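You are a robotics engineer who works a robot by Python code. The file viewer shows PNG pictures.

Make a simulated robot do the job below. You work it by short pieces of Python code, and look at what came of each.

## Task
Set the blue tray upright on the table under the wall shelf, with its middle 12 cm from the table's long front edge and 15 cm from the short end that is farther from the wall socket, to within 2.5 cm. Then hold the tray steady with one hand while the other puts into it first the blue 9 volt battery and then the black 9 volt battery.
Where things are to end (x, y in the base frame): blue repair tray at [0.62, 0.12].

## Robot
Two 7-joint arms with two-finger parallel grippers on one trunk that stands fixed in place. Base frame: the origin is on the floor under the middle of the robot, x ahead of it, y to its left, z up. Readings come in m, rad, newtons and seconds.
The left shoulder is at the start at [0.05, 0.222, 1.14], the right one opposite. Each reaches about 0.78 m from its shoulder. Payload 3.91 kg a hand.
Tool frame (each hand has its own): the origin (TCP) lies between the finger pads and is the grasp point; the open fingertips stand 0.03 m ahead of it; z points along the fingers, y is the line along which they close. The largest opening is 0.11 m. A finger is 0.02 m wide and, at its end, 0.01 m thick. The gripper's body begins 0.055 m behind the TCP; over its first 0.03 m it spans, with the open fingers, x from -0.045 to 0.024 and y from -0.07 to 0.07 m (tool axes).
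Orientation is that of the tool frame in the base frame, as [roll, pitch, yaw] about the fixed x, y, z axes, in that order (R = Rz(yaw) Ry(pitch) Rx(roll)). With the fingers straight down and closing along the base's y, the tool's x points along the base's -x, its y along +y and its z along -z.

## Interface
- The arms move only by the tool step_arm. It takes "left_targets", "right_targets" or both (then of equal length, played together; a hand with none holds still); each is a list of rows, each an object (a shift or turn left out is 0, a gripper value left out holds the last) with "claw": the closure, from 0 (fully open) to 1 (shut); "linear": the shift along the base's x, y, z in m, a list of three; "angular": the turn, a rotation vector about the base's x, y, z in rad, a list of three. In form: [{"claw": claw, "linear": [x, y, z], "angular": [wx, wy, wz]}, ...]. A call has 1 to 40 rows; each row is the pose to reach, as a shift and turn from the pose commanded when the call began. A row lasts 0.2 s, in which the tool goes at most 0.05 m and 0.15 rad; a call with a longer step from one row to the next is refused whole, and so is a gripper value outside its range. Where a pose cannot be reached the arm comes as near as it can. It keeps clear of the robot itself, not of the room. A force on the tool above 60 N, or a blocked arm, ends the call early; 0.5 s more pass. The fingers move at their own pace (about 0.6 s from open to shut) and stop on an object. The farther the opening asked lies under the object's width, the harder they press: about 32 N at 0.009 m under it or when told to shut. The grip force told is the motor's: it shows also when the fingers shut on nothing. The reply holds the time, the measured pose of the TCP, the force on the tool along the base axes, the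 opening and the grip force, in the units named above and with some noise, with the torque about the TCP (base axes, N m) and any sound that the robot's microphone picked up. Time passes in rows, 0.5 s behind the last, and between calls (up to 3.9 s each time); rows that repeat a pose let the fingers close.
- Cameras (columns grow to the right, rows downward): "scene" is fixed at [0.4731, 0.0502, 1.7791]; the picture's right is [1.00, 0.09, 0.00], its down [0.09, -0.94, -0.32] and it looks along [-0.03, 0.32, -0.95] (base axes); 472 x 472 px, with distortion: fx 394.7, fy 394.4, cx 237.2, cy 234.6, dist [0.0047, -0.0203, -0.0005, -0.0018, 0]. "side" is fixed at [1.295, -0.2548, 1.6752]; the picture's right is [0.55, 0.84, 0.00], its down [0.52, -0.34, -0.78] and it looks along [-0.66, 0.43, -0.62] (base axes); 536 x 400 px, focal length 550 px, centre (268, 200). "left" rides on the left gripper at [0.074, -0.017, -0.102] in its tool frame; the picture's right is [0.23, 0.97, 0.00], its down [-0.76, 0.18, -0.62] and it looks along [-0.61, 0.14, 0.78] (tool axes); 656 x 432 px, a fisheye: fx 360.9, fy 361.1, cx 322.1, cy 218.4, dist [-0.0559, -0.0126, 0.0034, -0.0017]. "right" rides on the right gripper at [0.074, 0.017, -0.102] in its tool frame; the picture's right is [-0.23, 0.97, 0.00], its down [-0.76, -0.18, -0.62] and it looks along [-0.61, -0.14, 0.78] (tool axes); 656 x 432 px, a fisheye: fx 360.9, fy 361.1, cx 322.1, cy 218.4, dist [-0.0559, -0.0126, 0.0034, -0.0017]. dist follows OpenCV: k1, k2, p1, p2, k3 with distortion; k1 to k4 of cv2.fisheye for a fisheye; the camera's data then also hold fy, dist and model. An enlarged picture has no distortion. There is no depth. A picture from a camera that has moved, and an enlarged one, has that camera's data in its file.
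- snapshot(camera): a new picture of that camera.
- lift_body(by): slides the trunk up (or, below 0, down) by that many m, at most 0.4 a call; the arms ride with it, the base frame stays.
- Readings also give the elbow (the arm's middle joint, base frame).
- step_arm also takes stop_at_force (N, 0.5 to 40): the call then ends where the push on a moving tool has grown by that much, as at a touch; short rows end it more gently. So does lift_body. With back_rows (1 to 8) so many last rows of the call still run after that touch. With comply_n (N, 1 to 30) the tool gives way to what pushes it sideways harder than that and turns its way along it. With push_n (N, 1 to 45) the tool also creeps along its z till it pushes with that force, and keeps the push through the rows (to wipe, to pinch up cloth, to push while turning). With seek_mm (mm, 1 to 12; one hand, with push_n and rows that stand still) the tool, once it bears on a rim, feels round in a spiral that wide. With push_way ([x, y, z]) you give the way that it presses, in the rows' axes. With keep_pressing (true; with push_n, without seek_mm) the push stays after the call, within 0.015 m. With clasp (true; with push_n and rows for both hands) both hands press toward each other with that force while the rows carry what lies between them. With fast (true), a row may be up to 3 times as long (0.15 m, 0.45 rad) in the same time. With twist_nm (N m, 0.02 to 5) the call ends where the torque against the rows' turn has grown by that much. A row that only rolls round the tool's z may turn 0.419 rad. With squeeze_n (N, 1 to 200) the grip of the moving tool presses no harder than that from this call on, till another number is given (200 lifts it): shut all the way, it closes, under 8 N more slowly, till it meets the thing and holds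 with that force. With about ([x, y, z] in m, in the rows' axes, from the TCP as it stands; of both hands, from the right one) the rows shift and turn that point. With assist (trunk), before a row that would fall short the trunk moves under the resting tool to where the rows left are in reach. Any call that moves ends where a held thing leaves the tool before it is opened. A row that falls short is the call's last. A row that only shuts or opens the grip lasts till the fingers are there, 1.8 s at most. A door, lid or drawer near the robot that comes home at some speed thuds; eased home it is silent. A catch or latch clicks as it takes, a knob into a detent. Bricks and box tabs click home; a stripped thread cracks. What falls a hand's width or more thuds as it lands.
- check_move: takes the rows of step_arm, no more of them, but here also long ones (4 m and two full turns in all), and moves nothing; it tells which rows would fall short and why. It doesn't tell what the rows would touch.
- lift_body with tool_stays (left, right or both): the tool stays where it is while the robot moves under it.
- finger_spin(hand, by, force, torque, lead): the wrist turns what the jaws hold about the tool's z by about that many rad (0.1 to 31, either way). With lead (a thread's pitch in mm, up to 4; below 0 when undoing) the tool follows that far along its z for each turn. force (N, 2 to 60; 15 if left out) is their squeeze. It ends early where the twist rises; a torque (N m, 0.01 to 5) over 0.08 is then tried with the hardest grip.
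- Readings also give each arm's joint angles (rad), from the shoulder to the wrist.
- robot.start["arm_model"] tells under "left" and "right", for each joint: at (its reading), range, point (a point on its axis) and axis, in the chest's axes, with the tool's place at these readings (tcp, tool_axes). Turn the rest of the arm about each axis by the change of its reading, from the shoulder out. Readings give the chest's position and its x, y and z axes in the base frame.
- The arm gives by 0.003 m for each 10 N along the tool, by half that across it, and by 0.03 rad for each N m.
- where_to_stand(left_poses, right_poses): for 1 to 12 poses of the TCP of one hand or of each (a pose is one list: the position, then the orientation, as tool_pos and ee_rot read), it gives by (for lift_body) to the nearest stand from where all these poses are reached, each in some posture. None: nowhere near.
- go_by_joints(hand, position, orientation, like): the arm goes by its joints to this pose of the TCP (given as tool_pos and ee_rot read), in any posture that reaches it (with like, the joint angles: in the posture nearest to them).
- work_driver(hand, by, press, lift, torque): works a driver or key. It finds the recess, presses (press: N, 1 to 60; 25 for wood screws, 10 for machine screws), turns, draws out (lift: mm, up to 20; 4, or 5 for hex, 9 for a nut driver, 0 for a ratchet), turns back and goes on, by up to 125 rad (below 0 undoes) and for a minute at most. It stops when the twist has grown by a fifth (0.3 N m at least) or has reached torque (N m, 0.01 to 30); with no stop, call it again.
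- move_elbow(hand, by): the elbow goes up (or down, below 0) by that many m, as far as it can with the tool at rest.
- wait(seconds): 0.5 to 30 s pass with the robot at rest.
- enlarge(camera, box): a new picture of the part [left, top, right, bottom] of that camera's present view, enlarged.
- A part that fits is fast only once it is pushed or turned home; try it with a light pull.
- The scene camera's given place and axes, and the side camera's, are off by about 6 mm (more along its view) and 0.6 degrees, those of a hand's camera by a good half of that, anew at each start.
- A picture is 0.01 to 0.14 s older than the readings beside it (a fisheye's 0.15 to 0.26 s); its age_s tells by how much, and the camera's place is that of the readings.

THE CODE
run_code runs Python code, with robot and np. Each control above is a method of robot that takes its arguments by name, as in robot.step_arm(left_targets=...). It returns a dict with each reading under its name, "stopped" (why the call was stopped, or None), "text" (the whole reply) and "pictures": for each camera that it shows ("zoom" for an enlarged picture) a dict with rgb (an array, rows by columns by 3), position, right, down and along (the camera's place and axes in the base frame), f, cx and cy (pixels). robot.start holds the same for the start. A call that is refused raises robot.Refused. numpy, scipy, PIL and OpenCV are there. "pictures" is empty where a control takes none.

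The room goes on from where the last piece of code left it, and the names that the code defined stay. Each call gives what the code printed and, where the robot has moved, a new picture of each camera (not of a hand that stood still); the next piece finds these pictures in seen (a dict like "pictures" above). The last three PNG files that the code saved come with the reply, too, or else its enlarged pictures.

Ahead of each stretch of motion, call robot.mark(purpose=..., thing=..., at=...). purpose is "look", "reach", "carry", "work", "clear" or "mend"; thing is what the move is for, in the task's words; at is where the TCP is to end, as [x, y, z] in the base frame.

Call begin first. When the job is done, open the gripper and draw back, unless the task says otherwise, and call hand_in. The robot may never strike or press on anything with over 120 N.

Request:
begin()

```text
The code runs in /workdir/runs/start0.
clock: 0.0
left_tool_pos: [0.3253, 0.4659, 1.0515]
left_ee_rot: [-3.141, 0.0, -3.141]
left_wrist_force: [0.0, 0.4, -0.7]
left_moment: [0.0, -0.01, -0.02]
left_width: 0.1102
left_finger_force: 0.0
left_joint angles: [0.438, 1.772, -0.244, 1.862, 1.805, -1.709, 0.239]
left_elbow: [0.0403, 0.5178, 1.2004]
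right_tool_pos: [0.3961, 0.0776, 1.0958]
right_ee_rot: [-3.141, -0.002, 3.141]
right_wrist_force: [-0.4, -0.2, -0.1]
right_moment: [0.0, -0.03, 0.02]
right_width: 0.1099
right_finger_force: 0.0
right_joint angles: [1.854, -0.014, -1.421, 1.36, -1.321, 1.766, -1.721]
right_elbow: [0.3333, -0.1967, 1.2281]
trunk travel left (down, up): [-0.382, 0.101]
chest position: [0.0005, -0.001, 1.1403]
chest axes: [[1.0, -0.0002, 0.0], [0.0002, 1.0, 0.0], [0.0, 0.0, 1.0]]
at 0 s; pictures: scene, right, left, side
```

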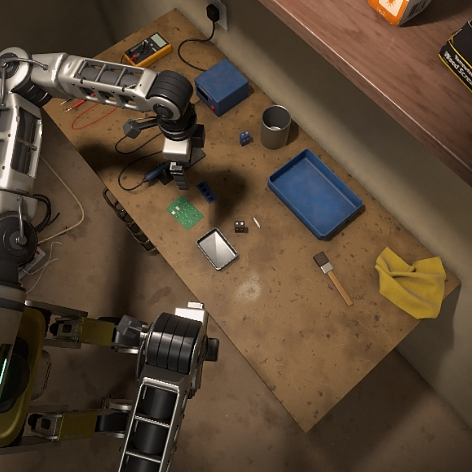

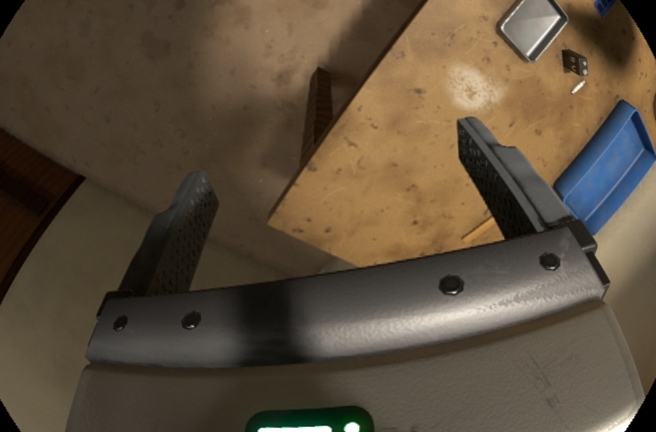

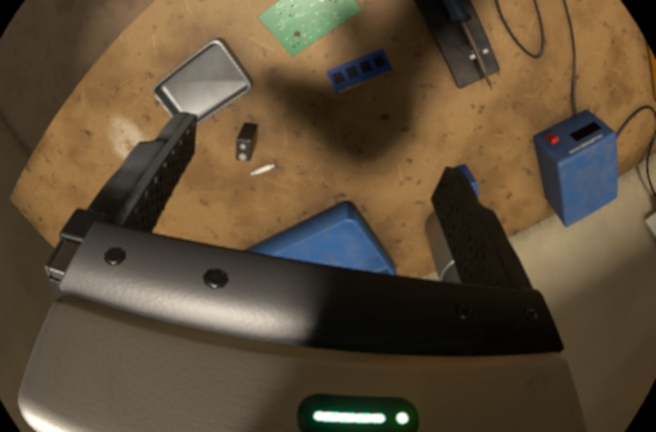

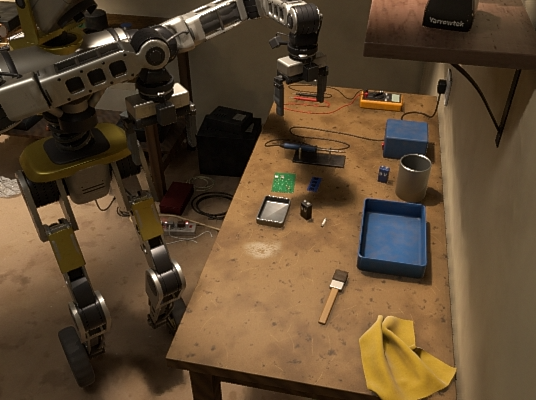

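```python
import json
from PIL import Image
print(robot.start.keys())
print(robot.start['arm_model'])
for k,p in robot.start['pictures'].items():
    print(k,{a:(b if a!='rgb' else b.shape) for a,b in p.items()})
z1=robot.enlarge(camera='scene',box=[180,100,380,300])
z2=robot.enlarge(camera='side',box=[240,130,460,310])
print({a:(b if a!='rgb' else b.shape) for a,b in z1['pictures']['zoom'].items()})
print({a:(b if a!='rgb' else b.shape) for a,b in z2['pictures']['zoom'].items()})
```

```text
dict_keys(['stopped', 'text', 'clock', 'left_tool_pos', 'left_ee_rot', 'left_wrist_force', 'left_moment', 'left_width', 'left_finger_force', 'left_joint angles', 'left_elbow', 'right_tool_pos', 'right_ee_rot', 'right_wrist_force', 'right_moment', 'right_width', 'right_finger_force', 'right_joint angles', 'right_elbow', 'trunk travel left (down, up)', 'chest position', 'chest axes', 'pictures', 'arm_model'])
{'left': {'at': [0.4379, 1.77203, -0.244, 1.86262, 1.80519, -1.70798, 0.23981], 'range': [[-1.15192, 2.96706], [-0.40143, 2.56563], [-2.56563, 2.56563], [0.03491, 2.51327], [-2.86234, 2.86234], [-2.00713, 2.00713], [-3.00197, 3.00197]], 'point': [[0.05, 0.1578, 0.0], [0.05, 0.2222, 0.0], [0.0424, 0.3097, 0.0162], [0.0444, 0.5148, 0.0578], [0.137, 0.5121, 0.075], [0.3255, 0.466, 0.1018], [0.3255, 0.466, 0.0468]], 'axis': [[0.0, -1.0, 0.0], [0.9057, 0.0, 0.424], [0.0848, -0.9798, -0.181], [0.1843, 0.194, -0.9635], [-0.9622, 0.2356, -0.1367], [-0.2378, -0.9713, 0.0001], [0.0, 0.0001, 1.0]], 'slides': [False, False, False, False, False, False, False], 'tcp': [0.3255, 0.466, -0.0882], 'tool_axes': [[-1.0, 0.0004, 0.0], [0.0004, 1.0, -0.0001], [0.0, -0.0001, -1.0]]}, 'right': {'at': [1.85302, -0.01466, -1.42035, 1.36031, -1.32052, 1.76697, -1.72037], 'range': [[-1.15192, 2.96706], [-0.40143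, 2.56563], [-2.56563, 2.56563], [0.03491, 2.51327], [-2.86234, 2.86234], [-2.00713, 2.00713], [-3.00197, 3.00197]], 'point': [[0.05, -0.1578, 0.0], [0.05, -0.2222, 0.0], [0.1357, -0.2209, 0.0249], [0.3347, -0.1981, 0.0857], [0.3672, -0.1126, 0.1085], [0.3958, 0.0774, 0.1467], [0.3958, 0.0774, 0.0917]], 'axis': [[0.0, -1.0, 0.0], [0.2785, 0.0, -0.9604], [0.9603, 0.0147, 0.2784], [-0.2732, -0.1498, 0.9502], [0.1463, 0.9698, 0.1949], [-0.9888, 0.1492, -0.0001], [0.0001, 0.0, -1.0]], 'slides': [False, False, False, False, False, False, False], 'tcp': [0.3958, 0.0774, -0.0433], 'tool_axes': [[-1.0, 0.0002, -0.0001], [0.0002, 1.0, 0.0], [0.0001, 0.0, -1.0]]}}
scene {'position': array([0.4731, 0.0502, 1.7791]), 'right': array([0.9956, 0.0936, 0.    ]), 'down': array([ 0.0888, -0.9442, -0.3171]), 'along': array([-0.0297,  0.3157, -0.9484]), 'f': 394.7, 'cx': 237.2, 'cy': 234.6, 'fy': 394.4, 'dist': array([ 0.0047, -0.0203, -0.0005, -0.0018,  0.    ]), 'model': 'radial', 'age_s': 0.022, 'rgb': (472, 472, 3)}
right {'position': array([0.3208, 0.0949, 1.199 ]), 'right': array([2.274e-01, 9.739e-01, 4.000e-04]), 'down': array([ 0.7623, -0.1783,  0.6222]), 'along': array([ 0.606 , -0.1412, -0.7829]), 'f': 360.9, 'cx': 322.1, 'cy': 218.4, 'fy': 361.1, 'dist': array([-0.0559, -0.0126,  0.0034, -0.0017]), 'model': 'fisheye', 'age_s': 0.204, 'rgb': (432, 656, 3)}
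left {'position': array([0.2524, 0.4487, 1.1534]), 'right': array([-2.267e-01,  9.740e-01, -7.000e-04]), 'down': array([0.7616, 0.1776, 0.6232]), 'along': array([ 0.6071,  0.1407, -0.7821]), 'f': 360.9, 'cx': 322.1, 'cy': 218.4, 'fy': 361.1, 'dist': array([-0.0559, -0.0126,  0.0034, -0.0017]), 'model': 'fisheye', 'age_s': 0.216, 'rgb': (432, 656, 3)}
side {'position': array([ 1.295 , -0.2548,  1.6752]), 'right': array([0.5457, 0.838 , 0.    ]), 'down': array([ 0.5194, -0.3382, -0.7848]), 'along': array([-0.6577,  0.4282, -0.6198]), 'f': 549.5, 'cx': 268.0, 'cy': 200.0, 'age_s': 0.053, 'rgb': (400, 536, 3)}
{'position': array([0.4731, 0.0502, 1.7791]), 'right': array([0.9956, 0.0936, 0.    ]), 'down': array([ 0.0888, -0.9442, -0.3171]), 'along': array([-0.0297,  0.3157, -0.9484]), 'f': 929.8, 'cx': 134.7, 'cy': 317.5, 'age_s': 0.022, 'rgb': (472, 472, 3)}
{'position': array([ 1.295 , -0.2548,  1.6752]), 'right': array([0.5457, 0.838 , 0.    ]), 'down': array([ 0.5194, -0.3382, -0.7848]), 'along': array([-0.6577,  0.4282, -0.6198]), 'f': 1221.1, 'cx': 85.8, 'cy': 155.6, 'age_s': 0.053, 'rgb': (400, 536, 3)}
at 0 s; pictures: 002_zoom.png, 003_zoom.png
```

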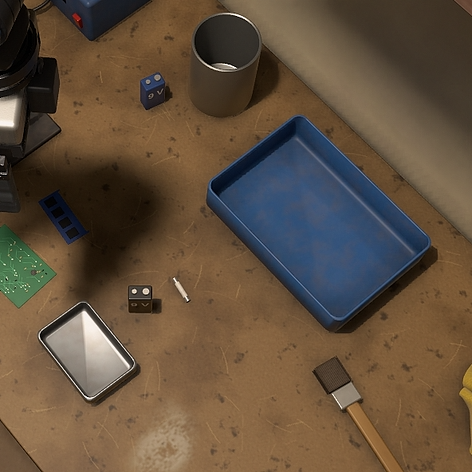

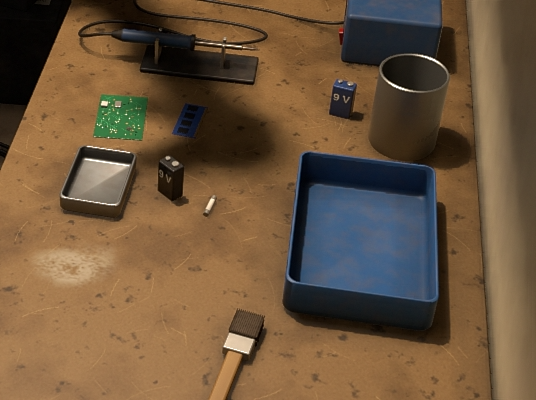

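```python
import cv2
from scipy.spatial.transform import Rotation as Rot
def ray(p,u,v):
    fx=p['f'];fy=p.get('fy',fx)
    K=np.array([[fx,0,p['cx']],[0,fy,p['cy']],[0,0,1.]])
    m=p.get('model')
    pt=np.array([[[u,v]]],float)
    if m=='fisheye': x,y=cv2.fisheye.undistortPoints(pt,K,np.array(p['dist'],float))[0,0]
    elif m=='radial': x,y=cv2.undistortPoints(pt,K,np.array(p['dist'],float))[0,0]
    else: x,y=(u-p['cx'])/fx,(v-p['cy'])/fy
    d=x*np.array(p['right'])+y*np.array(p['down'])+np.array(p['along'])
    return np.array(p['position'],float),d/np.linalg.norm(d)
def proj(p,X):
    X=np.atleast_2d(np.array(X,float))
    R=np.array([p['right'],p['down'],p['along']],float)
    c=(X-np.array(p['position']))@R.T
    fx=p['f'];fy=p.get('fy',fx)
    K=np.array([[fx,0,p['cx']],[0,fy,p['cy']],[0,0,1.]])
    m=p.get('model')
    if m=='fisheye': o=cv2.fisheye.projectPoints(c.reshape(-1,1,3),np.zeros(3),np.zeros(3),K,np.array(p['dist'],float))[0]
    else: o=cv2.projectPoints(c.reshape(-1,1,3),np.zeros(3),np.zeros(3),K,np.array(p['dist'],float) if m=='radial' else None)[0]
    return o.reshape(-1,2)
def onz(p,u,v,z):
    o,d=ray(p,u,v);return o+d*(z-o[2])/d[2]
def tri(obs):
    A=np.zeros((3,3));b=np.zeros(3);rs=[ray(*o) for o in obs]
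    for o,d in rs:
        M=np.eye(3)-np.outer(d,d);A+=M;b+=M@o
    X=np.linalg.solve(A,b)
    return X,[np.linalg.norm(np.cross(X-o,d)) for o,d in rs]
np.set_printoptions(precision=4,suppress=True)
S0=robot.start['pictures']
Z1=z1['pictures']['zoom'];Z2=z2['pictures']['zoom']
def zoom(cam,box): return robot.enlarge(camera=cam,box=box)['pictures']['zoom']
def show(p,name,s=2):
    im=Image.fromarray(p['rgb']);im=im.resize((im.width*s,im.height*s),Image.LANCZOS);im.save(name)
show(S0['scene'],'a.png');show(S0['side'],'b.png')
for n,a,b in [('rimFL',(210,183),(302,154)),('rimBL',(300,115),(436,165)),('rimBR',(433,241),(438,301)),('rimFR',(334,323),(286,280)),('blue',(152,79),(344,84)),('black',(140,292),(171,162))]:
    print(n,tri([(Z1,*a),(Z2,*b)]))
print(tri([(S0['scene'],307,432),(S0['side'],166,358),(S0['right'],268,221)]))
```

```text
rimFL (array([0.5147, 0.5437, 0.8156]), [np.float64(0.0024827781114689093), np.float64(0.002482778111468616)])
rimBL (array([0.616 , 0.6451, 0.8201]), [np.float64(0.007527390893993144), np.float64(0.007527390893993332)])
rimBR (array([0.769 , 0.4949, 0.82  ]), [np.float64(0.0043054305117229885), np.float64(0.004305430511722735)])
rimFR (array([0.6622, 0.3902, 0.8168]), [np.float64(0.005785970730682614), np.float64(0.005785970730682805)])
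blue (array([0.4368, 0.6771, 0.8149]), [np.float64(0.004141824324739163), np.float64(0.004141824324739397)])
black (array([0.448 , 0.4049, 0.8189]), [np.float64(0.005194799952740229), np.float64(0.0051947999527400335)])
(array([ 0.6441, -0.0706,  0.7691]), [np.float64(0.00858452176115002), np.float64(0.004006046420141109), np.float64(0.005779220172267532)])
at 0 s; pictures: a.png, b.png
```

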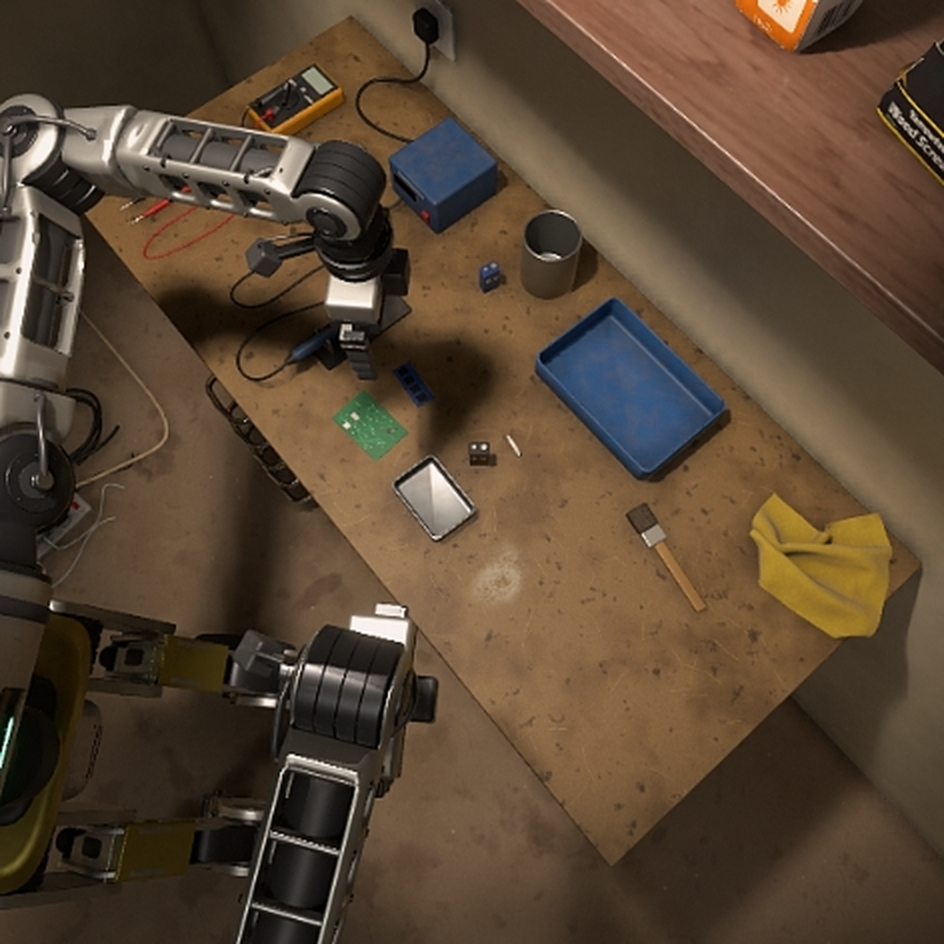

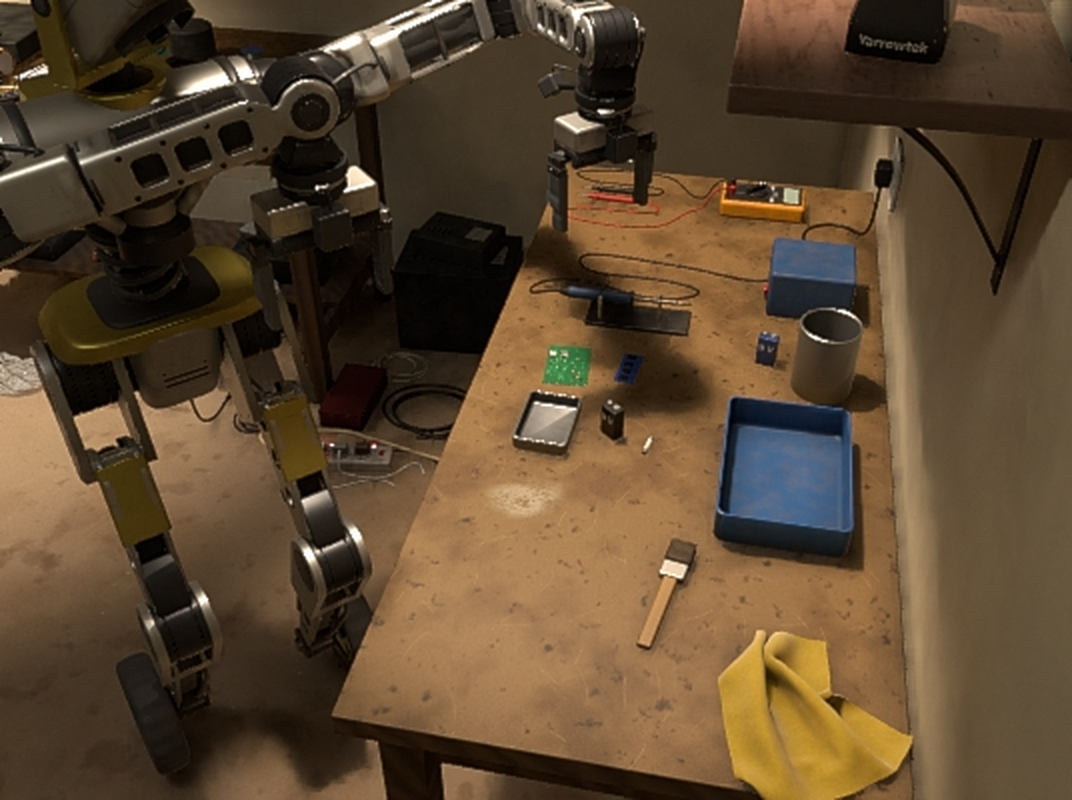

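```python
A1=zoom('scene',[225,95,305,175]);A2=zoom('side',[355,140,445,207]);A3=zoom('scene',[190,195,270,275]);A4=zoom('side',[250,175,340,242])
def cat(ps,name,s=1):
    H=max(p['rgb'].shape[0] for p in ps)
    im=np.concatenate([np.pad(p['rgb'],((0,H-p['rgb'].shape[0]),(0,0),(0,0))) for p in ps],1)
    im=Image.fromarray(im);im.resize((int(im.width*s),int(im.height*s)),Image.LANCZOS).save(name)
cat([A1,A2],'a.png');cat([A3,A4],'b.png')
A5=zoom('left',[145,30,345,190]);A6=zoom('right',[480,0,640,110])
cat([A5,A6],'c.png')
for p in (A1,A2,A3,A4,A5,A6): print(p['rgb'].shape,p['f'],p['cx'],p['cy'],p['along'])
```

```text
(472, 472, 3) 2324.5 71.8 822.8 [-0.0297  0.3157 -0.9484]
(400, 536, 3) 3272.6 -518.1 357.8 [-0.6577  0.4282 -0.6198]
(472, 472, 3) 2324.5 278.1 233.5 [-0.0297  0.3157 -0.9484]
(400, 536, 3) 3272.6 107.2 149.4 [-0.6577  0.4282 -0.6198]
(656, 656, 3) 938.8 588.7 678.1 [ 0.6071  0.1407 -0.7821]
(656, 656, 3) 363.3 -123.4 779.0 [ 0.606  -0.1412 -0.7829]
at 0 s; pictures: a.png, b.png, c.png
```

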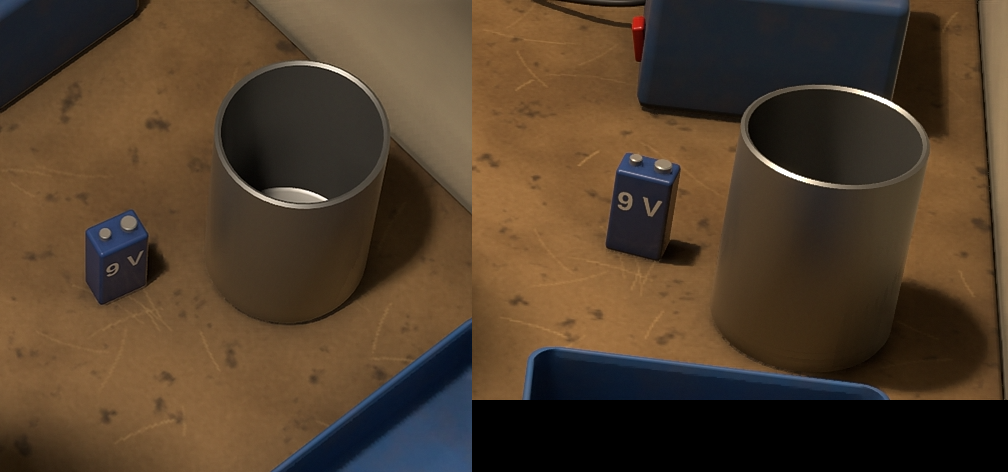

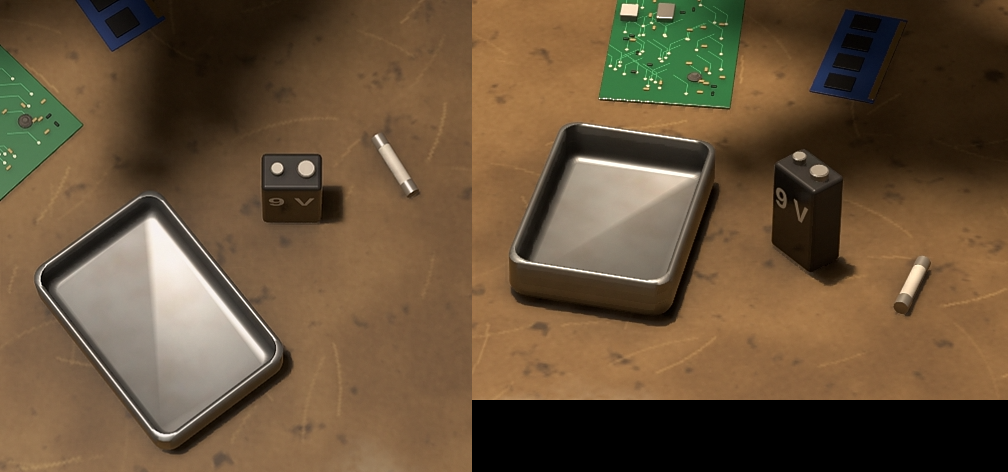

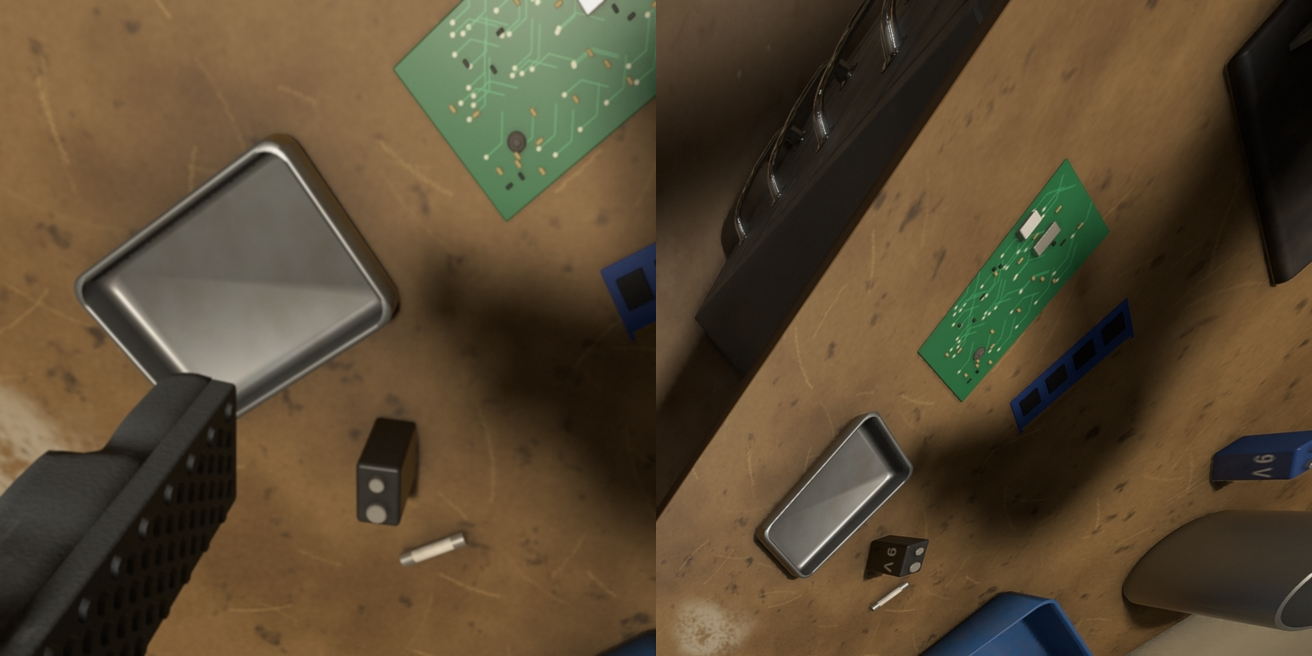

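```python
B1=zoom('scene',[260,140,370,250]);B2=zoom('side',[330,190,455,283])
cat([B1,B2],'a.png',1.5)
B3=zoom('scene',[266,372,346,452]);B4=zoom('side',[140,320,230,387]);B5=zoom('right',[220,170,320,270])
cat([B3,B4,B5],'b.png')
B6=zoom('left',[230,90,630,300]);B7=zoom('right',[520,70,656,250])
cat([B6,B7],'c.png')
```

```text
at 0 s; pictures: a.png, b.png, c.png
```

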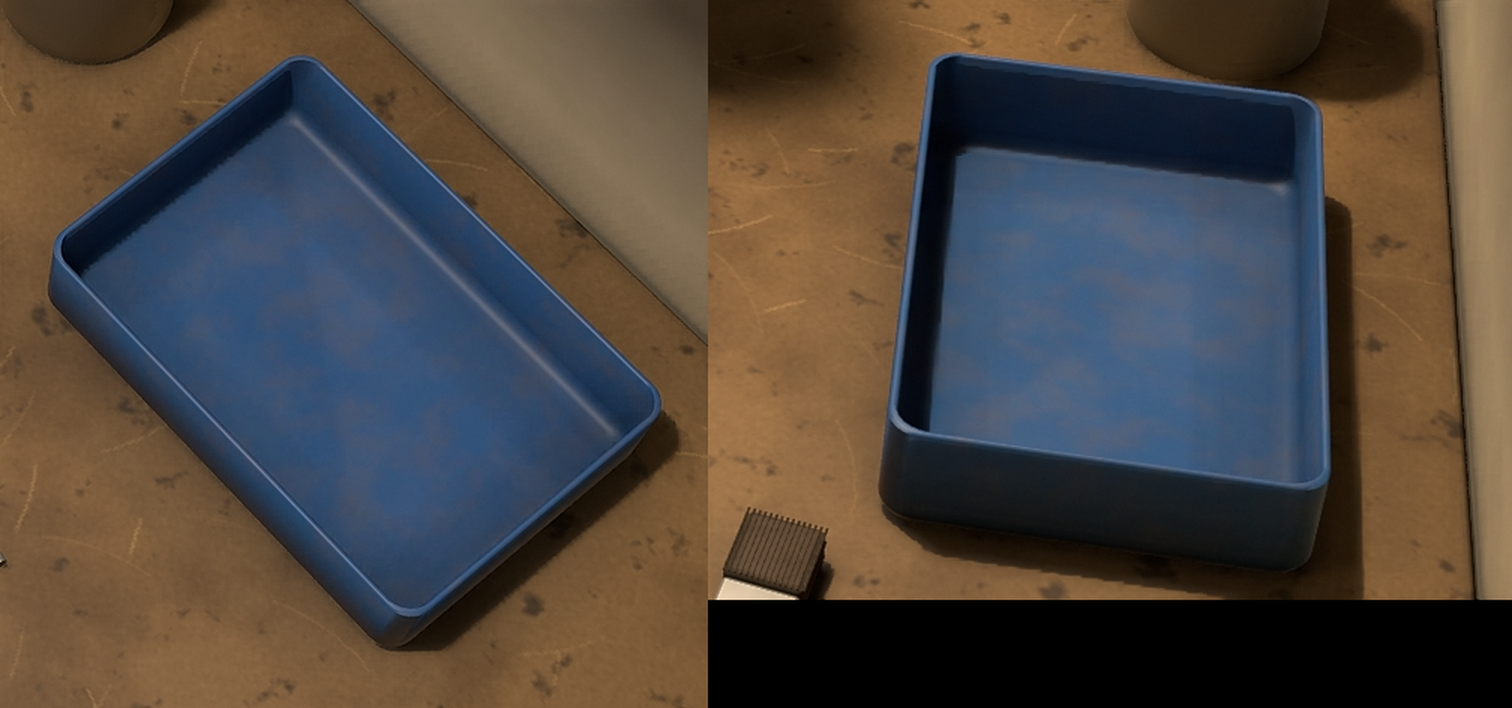

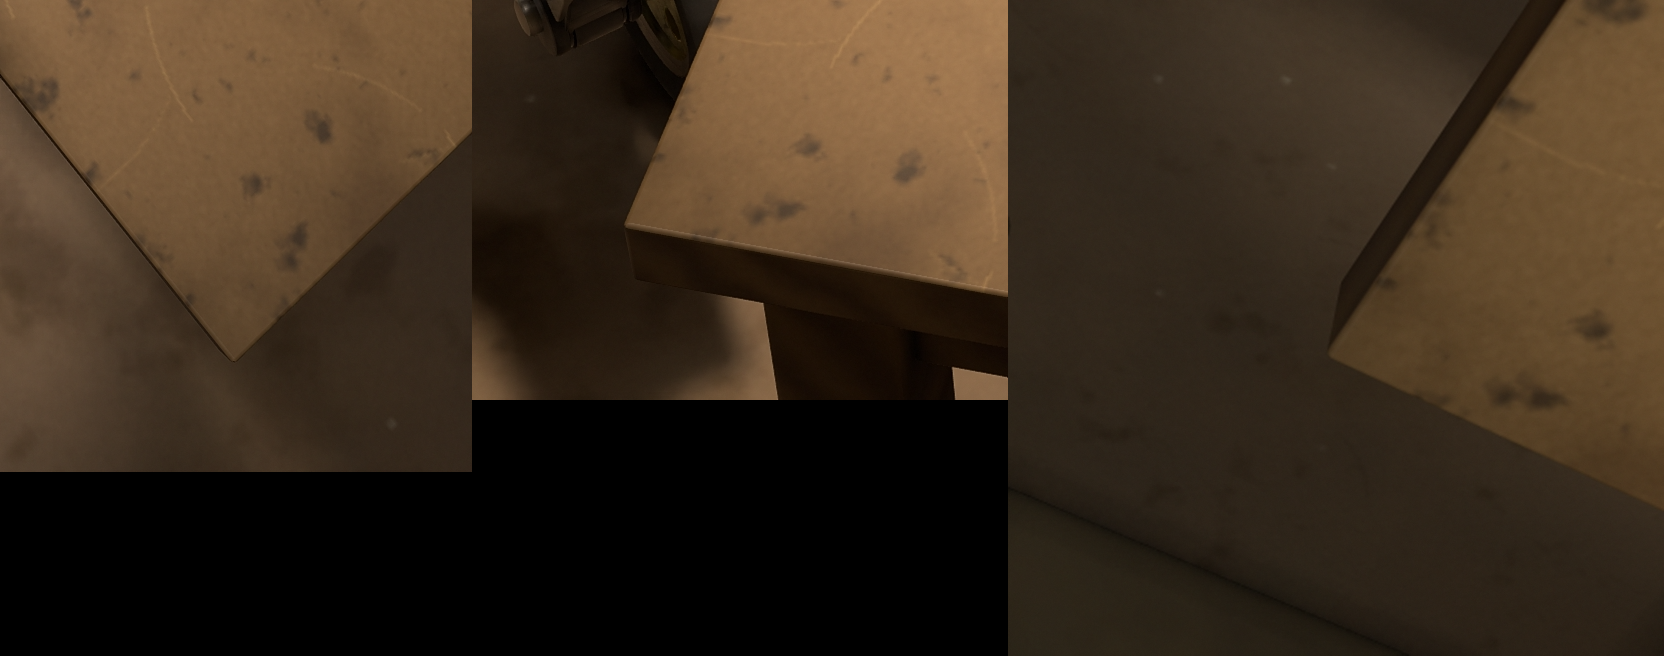

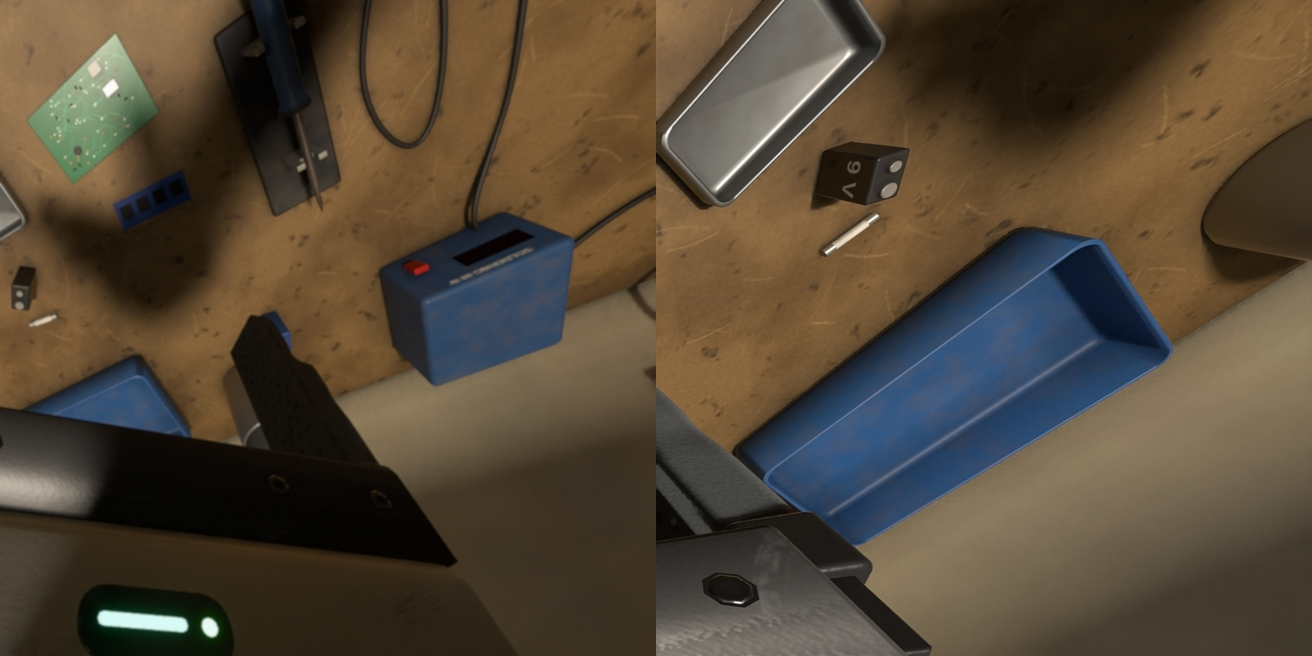

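```python
from scipy.optimize import least_squares
for p in (A1,A3,B1,B3,Z1,S0['scene']): p['cam']='scene'
for p in (A2,A4,B2,B4,Z2,S0['side']): p['cam']='side'
for p in (A5,B6,S0['left']): p['cam']='left'
for p in (A6,B5,B7,S0['right']): p['cam']='right'
OBS={
'bk_s':[(A3,277,169),(A4,327,156.5),(A5,376,485),(A6,264,552),(B7,240,167)],
'bk_b':[(A3,306,168),(A4,347,171),(A5,376,514),(A6,260,567),(B7,234,190)],
'T_pcb1':[(A3,83,125),(A4,258,108),(A5,507,221),(A6,306,401),(B6,74,183)],
'T_pcb2':[(A4,127,99),(A5,394,69),(A6,262,352),(B6,27,120)],
'T_pcb3':[(A6,410,158),(B6,115,34),(Z2,100.5,95)],
'T_pcb4':[(A6,453,231),(B6,159,111),(Z2,147,96.5)],
'cap':[(A3,25,121),(A4,221,76),(A5,516,141),(A6,324,356)],
'fuse':[(A3,395.5,165),(A4,440.5,284),(A5,433,550),(A6,234,596),(B7,195,234.5)],
'bl_s':[(A1,105,233),(A2,164,158.5),(A6,651,466)],
'bl_b':[(A1,129,222),(A2,191,164)],
'T_corner':[(B3,234,361),(B4,153,225),(B5,320,354)],
'T_spot':[(B3,252,185),(B4,336,146),(B5,586,327)],
'T_spot2':[(B3,319,126),(B4,436,166)],
}
CAMS=['scene','side','left','right']
COR={c:np.zeros(6) for c in CAMS}
def cor(p,c=None):
    c=COR[p['cam']] if c is None else c
    R=np.array([p['right'],p['down'],p['along']],float).T
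    R2=R@Rot.from_rotvec(c[3:]).as_matrix()
    q=dict(p);q['position']=np.array(p['position'])+R@c[:3];q['right'],q['down'],q['along']=R2.T
    return q
KNOWN={}
def ba():
    names=list(OBS)
    X0=np.array([tri(OBS[n])[0] for n in names])
    loc={n:[(np.array([p['right'],p['down'],p['along']])@ray(p,u,v)[1]) for p,u,v in OBS[n]] for n in names}
    def res(x):
        r=[];cs={c:x[6*i:6*i+6] for i,c in enumerate(CAMS)}
        for c in CAMS:
            k=1 if c in('scene','side') else .55
            r+=list(cs[c][:3]/(np.array([.004,.004,.006])*k))+list(cs[c][3:]/(.007*k))
        zt=x[24];X=x[25:].reshape(-1,3)
        for n,P in zip(names,X):
            for (p,u,v),l in zip(OBS[n],loc[n]):
                q=cor(p,cs[p['cam']]);d=np.array([q['right'],q['down'],q['along']])@(P-q['position']);d/=np.linalg.norm(d)
                r+=list((d-l)/max(1.0/p['f'],.0005))
            if n.startswith('T_'): r.append((P[2]-zt-(.0015 if 'pcb' in n else 0))/.001)
            if n in KNOWN: r+=list((P-KNOWN[n])/.002)
        return np.array(r)
    s=least_squares(res,np.r_[np.zeros(24),.77,X0.ravel()],loss='soft_l1',x_scale=.01)
    for i,c in enumerate(CAMS): COR[c]=s.x[6*i:6*i+6];print(c,COR[c])
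    cov=np.linalg.inv(s.jac.T@s.jac);sd=np.sqrt(np.diag(cov))
    print('cost',s.cost,'zt',s.x[24],sd[24])
    P=dict(zip(names,s.x[25:].reshape(-1,3)))
    for n,e in zip(names,sd[25:].reshape(-1,3)): print(n,P[n],e)
    return s.x[24],P
zt,P=ba()
c1,c2=cor(B1),cor(B2)
for n,a,b in [('FL',(57,247),(937,58)),('BL',(301,58),(1314,100)),('BR',(659,405),(1322,483)),('FR',(408,612),(897,424))]:
    print(n,tri([(c1,a[0]/1.5,a[1]/1.5),(c2,b[0]/1.5-472,b[1]/1.5)]))
sc=cor(S0['scene']);sd=cor(S0['side'])
for uv in [(613,865),(921,565),(351,15),(88,218),(400,600)]: print(onz(sc,uv[0]/2,uv[1]/2,zt))
print('cup top',tri([(cor(A1),302,134),(cor(A2),363,136)]))
```

```text
scene [-0.0003 -0.0024  0.0038  0.0091 -0.0018  0.0061]
side [-0.0018 -0.0015 -0.0003  0.0034 -0.0015  0.0021]
left [ 0.0012  0.0024  0.0003 -0.0026  0.0037 -0.0022]
right [-0.0031 -0.0007  0.0022  0.0022 -0.0023 -0.0027]
cost 14.957752602106687 zt 0.7765545265039334 0.003498479968766485
bk_s [0.437  0.4095 0.825 ] [0.0025 0.0027 0.0032]
bk_b [0.4495 0.4107 0.8251] [0.0025 0.0027 0.0032]
T_pcb1 [0.3438 0.4408 0.7778] [0.0026 0.0029 0.0036]
T_pcb2 [0.3059 0.3952 0.7779] [0.0026 0.0028 0.0036]
T_pcb3 [0.2377 0.4518 0.7779] [0.0029 0.003  0.0036]
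T_pcb4 [0.2748 0.4976 0.7783] [0.0029 0.0031 0.0036]
cap [0.3173 0.4394 0.7801] [0.0026 0.0028 0.0036]
fuse [0.4888 0.4327 0.7806] [0.0026 0.0029 0.0035]
bl_s [0.4298 0.6754 0.8254] [0.0029 0.0037 0.0036]
bl_b [0.4404 0.6823 0.8257] [0.0029 0.0037 0.0036]
T_corner [ 0.6372 -0.069   0.776 ] [0.0029 0.003  0.0035]
T_spot [ 0.6426 -0.0047  0.7769] [0.0028 0.0028 0.0035]
T_spot2 [0.6683 0.0194 0.7769] [0.0029 0.0028 0.0035]
FL (array([0.5103, 0.5466, 0.8219]), [np.float64(0.0008448267823293147), np.float64(0.000844826782329433)])
BL (array([0.6101, 0.6485, 0.8215]), [np.float64(0.0013268401478137989), np.float64(0.0013268401478139216)])
BR (array([0.7608, 0.4982, 0.8218]), [np.float64(0.0010514055029172595), np.float64(0.00105140550291725)])
FR (array([0.6595, 0.3981, 0.8216]), [np.float64(0.0004498362566168689), np.float64(0.0004498362566167377)])
[ 0.6389 -0.0669  0.7766]
[1.0229 0.3163 0.7766]
[0.1626 1.1785 0.7766]
[-0.1758  0.7441  0.7766]
[0.36   0.2133 0.7766]
cup top (array([0.517 , 0.7018, 0.8771]), [np.float64(0.00035360149136917115), np.float64(0.0003536014913691943)])
at 0 s; pictures: none, as the robot has not moved
```

```python
C1=zoom('side',[235,0,395,120]);C2=zoom('scene',[110,95,220,205]);C3=zoom('side',[100,50,240,155])
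C1['cam']='side';C2['cam']='scene';C3['cam']='side'
cat([C1,C2,C3],'a.png',1.2)
AL=np.array([-1,1,0])/2**.5;AC=np.array([1,1,0])/2**.5;CO=P['T_corner']
def tc(X): return np.array([(X-CO)@AL,(X-CO)@AC,X[2]])
for z in (1.15,1.2,1.25,1.3,1.35,1.4):
    print(z,tc(onz(sc,267,0,z)),tc(onz(sc,472,177,z)),tc(onz(sd,364.5,42.5,z)),tc(onz(sd,364,55,z)))
print('iron tip',tri([(cor(B6),322,211),(cor(Z2),259,48)]))
def Rt(yaw,tilt):
    # yaw: turn from the start pose about z; tilt: fingers point outward, about the closing line
    return Rot.from_euler('z',yaw,degrees=True)*Rot.from_euler('y',-tilt,degrees=True)*Rot.from_matrix(np.diag([-1.,1,-1]))
def pose(p,R): return [float(a) for a in p]+[float(a) for a in R.as_euler('xyz')]
print(Rt(45,30).as_matrix())
for nm,h,p,R in [('tray long','left',[.583,.470,.819],Rt(-45,0)),('tray short30','left',[.558,.6,.819],Rt(45,30)),('tray short20','left',[.558,.6,.819],Rt(45,20)),('tray dest','left',[.542,.198,.819],Rt(45,30)),('blue','left',[.435,.679,.82],Rt(33,20)),('black','left',[.443,.41,.82],Rt(5,0)),('in','left',[.59,.17,.823],Rt(20,20)),('hold35','right',[.67,.017,.819],Rt(45,35)),('hold45','right',[.67,.017,.819],Rt(45,45))]:
    r=robot.where_to_stand(**{h+'_poses':[pose(p,R)]});print(nm,r['text'])
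```

```text
1.15 [0.7312 0.4918 1.15  ] [0.1854 0.4944 1.15  ] [0.7188 0.2938 1.15  ] [0.6435 0.298  1.15  ]
1.2 [0.6891 0.4502 1.2   ] [0.1869 0.4526 1.2   ] [0.5939 0.2974 1.2   ] [0.5257 0.3012 1.2   ]
1.25 [0.6469 0.4085 1.25  ] [0.1883 0.4107 1.25  ] [0.469 0.301 1.25 ] [0.408  0.3044 1.25  ]
1.3 [0.6048 0.3669 1.3   ] [0.1897 0.3689 1.3   ] [0.3442 0.3046 1.3   ] [0.2903 0.3076 1.3   ]
1.35 [0.5626 0.3252 1.35  ] [0.1911 0.327  1.35  ] [0.2193 0.3082 1.35  ] [0.1726 0.3108 1.35  ]
1.4 [0.5204 0.2836 1.4   ] [0.1925 0.2852 1.4   ] [0.0944 0.3118 1.4   ] [0.0549 0.314  1.4   ]
iron tip (array([0.3081, 0.6473, 0.8167]), [np.float64(0.001106470890758864), np.float64(0.0011064708907588651)])
[[-0.6124 -0.7071  0.3536]
 [-0.6124  0.7071  0.3536]
 [-0.5     0.     -0.866 ]]
tray long by: None
tray short30 by: -0.1
tray short20 by: None
tray dest by: 0.0
blue by: -0.1
black by: 0.0
in by: -0.1
hold35 by: None
hold45 by: -0.2
at 0 s; pictures: scene, side, a.png
```

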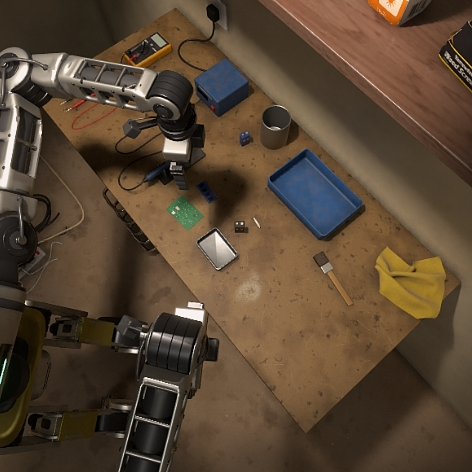

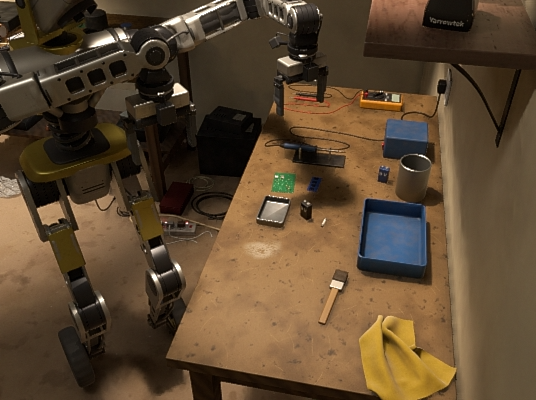

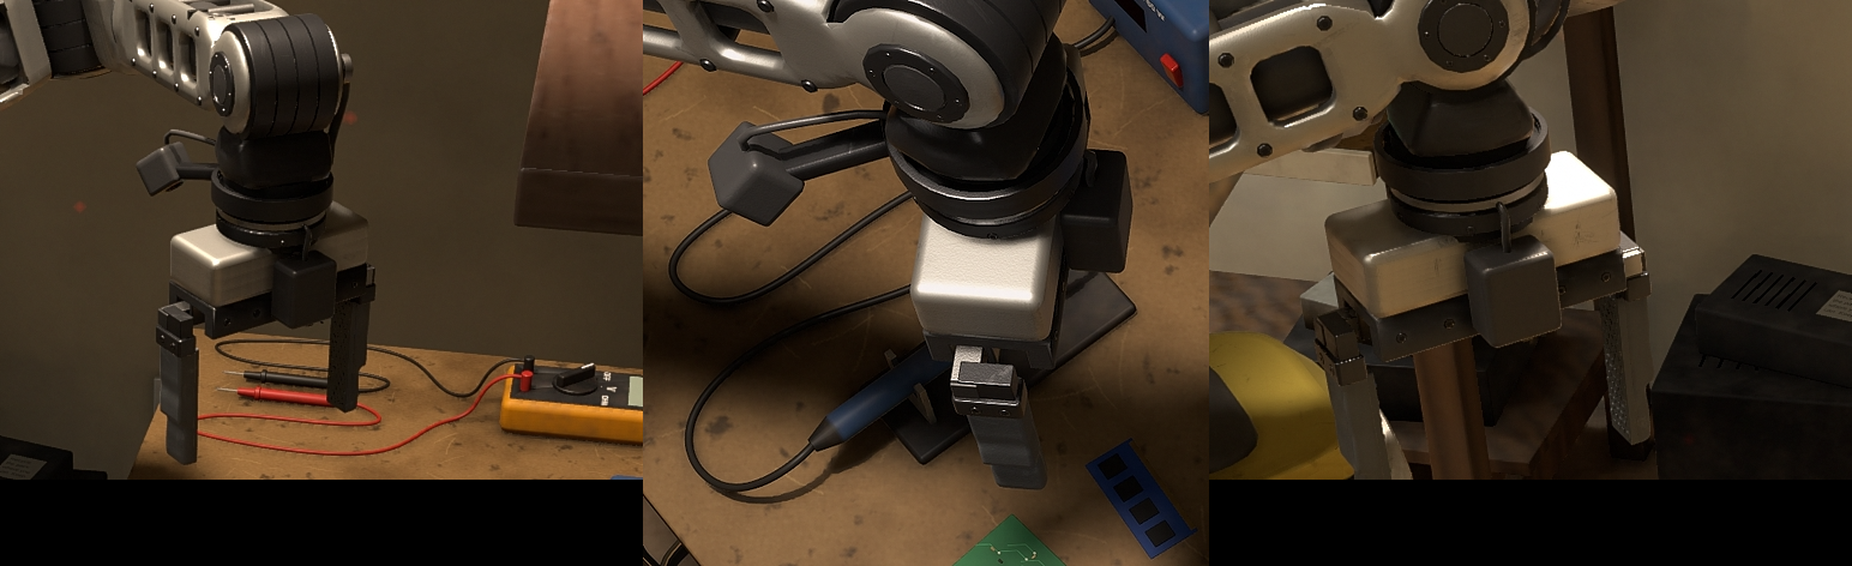

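```python
AM=robot.start['arm_model']
def fk(h,q):
    m=AM[h];R=np.eye(3);t=np.zeros(3);pts=[]
    for a,p,ax,qi in zip(m['at'],m['point'],m['axis'],q):
        p=np.array(p);pts.append(R@p+t)
        Ri=Rot.from_rotvec(np.array(ax)/np.linalg.norm(ax)*(qi-a)).as_matrix()
        t=t+R@(p-Ri@p);R=R@Ri
    return R@np.array(m['tcp'])+t,R@np.array(m['tool_axes']).T,pts
for e in (0.035,.2,.4,.6,.8,1.0,1.2):
    q=list(AM['left']['at']);q[3]=e;pts=fk('left',q)[2];print(e,np.linalg.norm(pts[5]-pts[1]))
def T(al,ac,z): X=CO+al*AL+ac*AC;X[2]=z;return X
L=[('tray35','left',[.559,.599,.819],Rt(45,35)),('tray dest','left',[.543,.197,.819],Rt(45,35)),('blue','left',[.432,.677,.819],Rt(33,25)),('black','left',[.443,.41,.82],Rt(5,20)),('in','left',T(.195,.145,.822),Rt(15,25)),('hold45','right',T(.042,.083,.817),Rt(45,45)),('hold50','right',T(.042,.083,.817),Rt(45,50))]
for nm,h,p,R in L:
    w=np.array(p)-.19*R.as_matrix()[:,2]
    print(nm,w,[round(np.linalg.norm(w-[.05,.222*(1 if h=='left' else -1),1.14+b]),3) for b in (0,-.08,-.12,-.16)],robot.where_to_stand(**{h+'_poses':[pose(p,R)]})['text'])
# tray rim lines
for nm,a,b in [('left',(80,220),(280,66)),('back',(330,76),(645,380)),('right',(645,427),(435,603)),('front',(70,277),(380,595))]:
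    pa=onz(c1,a[0]/1.5,a[1]/1.5,.8217);pb=onz(c1,b[0]/1.5,b[1]/1.5,.8217);print(nm,tc(pa),tc(pb))
for nm,a,b in [('left',(965,55),(1290,92)),('back',(1321,125),(1328,465)),('right',(1300,486),(920,433)),('front',(930,80),(893,400))]:
    pa=onz(c2,a[0]/1.5-472,a[1]/1.5,.8217);pb=onz(c2,b[0]/1.5-472,b[1]/1.5,.8217);print(nm,tc(pa),tc(pb))
print(tc(np.array([.62,.12,0])))
```

```text
0.035 0.5862265768587532
0.2 0.5866897935779636
0.4 0.5819039751580567
0.6 0.5713055890047641
0.8 0.5550006234406625
1.0 0.5331521493132471
1.2 0.5059787113335863
tray35 [0.4819 0.5219 0.9746] [np.float64(0.551), np.float64(0.533), np.float64(0.528), np.float64(0.526)] by: -0.1
tray dest [0.4659 0.1199 0.9746] [np.float64(0.459), np.float64(0.437), np.float64(0.431), np.float64(0.428)] by: 0.0
blue [0.3647 0.6333 0.9912] [np.float64(0.539), np.float64(0.522), np.float64(0.519), np.float64(0.518)] by: -0.1
black [0.3783 0.4043 0.9985] [np.float64(0.401), np.float64(0.381), np.float64(0.376), np.float64(0.376)] by: 0.0
in [0.5243 0.1507 0.9942] [np.float64(0.501), np.float64(0.484), np.float64(0.48), np.float64(0.48)] by: -0.1
hold45 [ 0.5712 -0.0756  0.9514] [np.float64(0.573), np.float64(0.552), np.float64(0.546), np.float64(0.542)] by: -0.2
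hold50 [ 0.5633 -0.0835  0.9391] [np.float64(0.568), np.float64(0.545), np.float64(0.538), np.float64(0.533)] by: -0.2
left [0.5287 0.3622 0.8217] [0.5287 0.477  0.8217]
back [0.5113 0.4901 0.8217] [0.3248 0.491  0.8217]
right [0.3101 0.476  0.8217] [0.3105 0.3574 0.8217]
front [0.5115 0.3414 0.8217] [0.327  0.3429 0.8217]
left [0.5287 0.3555 0.8217] [0.5307 0.4803 0.8217]
back [0.5124 0.4917 0.8217] [0.3239 0.4916 0.8217]
right [0.3116 0.4821 0.8217] [0.3112 0.3538 0.8217]
front [0.5099 0.3432 0.8217] [0.3258 0.3434 0.8217]
[0.1458 0.1215 0.    ]
at 0 s; pictures: scene, side
```

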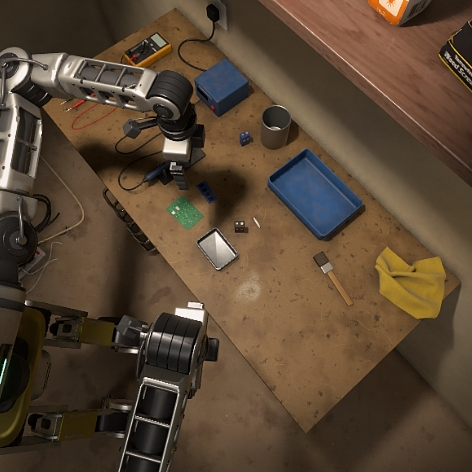

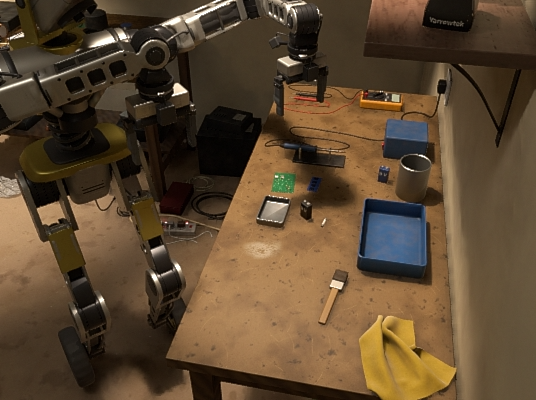

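```python
def ik(h,p,R,cz,q0,w=.002):
    rg=np.array(AM[h]['range']);p=np.array(p)-[0,0,cz];q0=np.clip(q0,rg[:,0]+.06,rg[:,1]-.06)
    def res(q):
        t,Rm,_=fk(h,q);return np.r_[t-p,.2*Rot.from_matrix(Rm@R.as_matrix().T).as_rotvec(),w*(q-q0)]
    s=least_squares(res,q0,bounds=(rg[:,0]+.05,rg[:,1]-.05));return s.x,np.linalg.norm(s.fun[:6]),fk(h,s.x)[2][3]+[0,0,cz]
for cz in (1.14,1.0):
  for nm,h,p,R in L: print(cz,nm,*ik(h,p,R,cz,np.array(AM[h]['at'])))
def rows1(h,p,R):
    s=robot.start;R0=Rot.from_euler('xyz',s[h+'_ee_rot'])
    return [{'linear':list(map(float,np.array(p)-s[h+'_tool_pos'])),'angular':list(map(float,(R*R0.inv()).as_rotvec()))}]
for dz in (.10,.14):
  print(dz,robot.check_move(right_targets=rows1('right',T(.04,.083,.817+dz),Rt(45,50)))['text'])
  print(dz,robot.check_move(left_targets=rows1('left',T(.529,.417,.819+dz),Rt(45,35)))['text'])
```

```text
1.14 tray35 [ 0.8234  0.8774 -0.6771  0.8397  0.6755 -0.9645  0.7069] 7.901057073107677e-05 [0.2072 0.4431 1.0155]
1.14 tray dest [ 0.7991  0.3917 -0.9736  1.4819  0.2297 -1.6947  1.5292] 6.939657170378495e-05 [0.2595 0.3205 0.9518]
1.14 blue [ 0.4594  1.2143 -0.4795  0.9546  1.2299 -0.9631  0.1754] 4.772877422633658e-05 [0.1158 0.4979 1.047 ]
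1.14 black [ 0.3178  1.1759 -0.5069  1.7734  1.0038 -1.1854  0.5046] 3.4682551235692405e-05 [0.1052 0.4932 1.0281]
1.14 in [ 0.9298  0.3586 -0.9454  1.2309  0.5439 -1.397   0.9208] 6.21648911242399e-05 [0.2849 0.3114 0.9793]
1.14 hold45 [ 1.392   0.0711 -2.0462  0.8217 -1.5743  0.2841 -2.952 ] 0.022760274442469815 [ 0.3418 -0.2256  1.078 ]
1.14 hold50 [ 1.3784  0.0877 -2.0658  0.8304 -1.5754  0.1756 -2.952 ] 0.018590401337772892 [ 0.3407 -0.2308  1.0737]
1.0 tray35 [ 1.0059  0.9958 -0.6349  1.054   0.7157 -1.2973  0.6582] 6.67835688470762e-05 [0.2038 0.4655 0.9216]
1.0 tray dest [ 1.1152  0.465  -1.025   1.6388  0.5156 -1.9571  1.5429] 7.174082000541463e-05 [0.3003 0.3403 0.8888]
1.0 blue [ 0.6256  1.3644 -0.3914  1.1184  1.2212 -1.2861  0.213 ] 5.5865076424565706e-05 [0.1051 0.5119 0.9553]
1.0 black [ 0.5784  1.2818 -0.4167  1.8907  1.2207 -1.5101  0.5084] 2.8118906178946026e-05 [0.1159 0.5052 0.9325]
1.0 in [ 1.1693  0.4016 -0.9219  1.3654  0.7116 -1.6802  0.9247] 5.547912699888123e-05 [0.3126 0.3238 0.9016]
1.0 hold45 [ 1.6042  0.1943 -1.8415  1.036  -1.5739  0.5614 -2.952 ] 0.016459264221156927 [ 0.3457 -0.2608  1.0046]
1.0 hold50 [ 1.5975  0.2217 -1.8669  1.0656 -1.5755  0.4504 -2.952 ] 0.011672291266748078 [ 0.3446 -0.269   1.0021]
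0.1 right hand would fall short: row 1 (row 1: joint 7 at its end (1 is at the shoulder); short by 0.018 m and 0.07 rad; another posture of the arm reaches the last pose; with assist the robot looks for a place from which the rows are in reach)
0.1 every row is in reach
0.14 right hand would fall short: row 1 (row 1: joint 7 at its end (1 is at the shoulder); short by 0.016 m and 0.052 rad; another posture of the arm reaches the last pose; with assist the robot looks for a place from which the rows are in reach)
0.14 every row is in reach
at 0 s; pictures: scene, side
```

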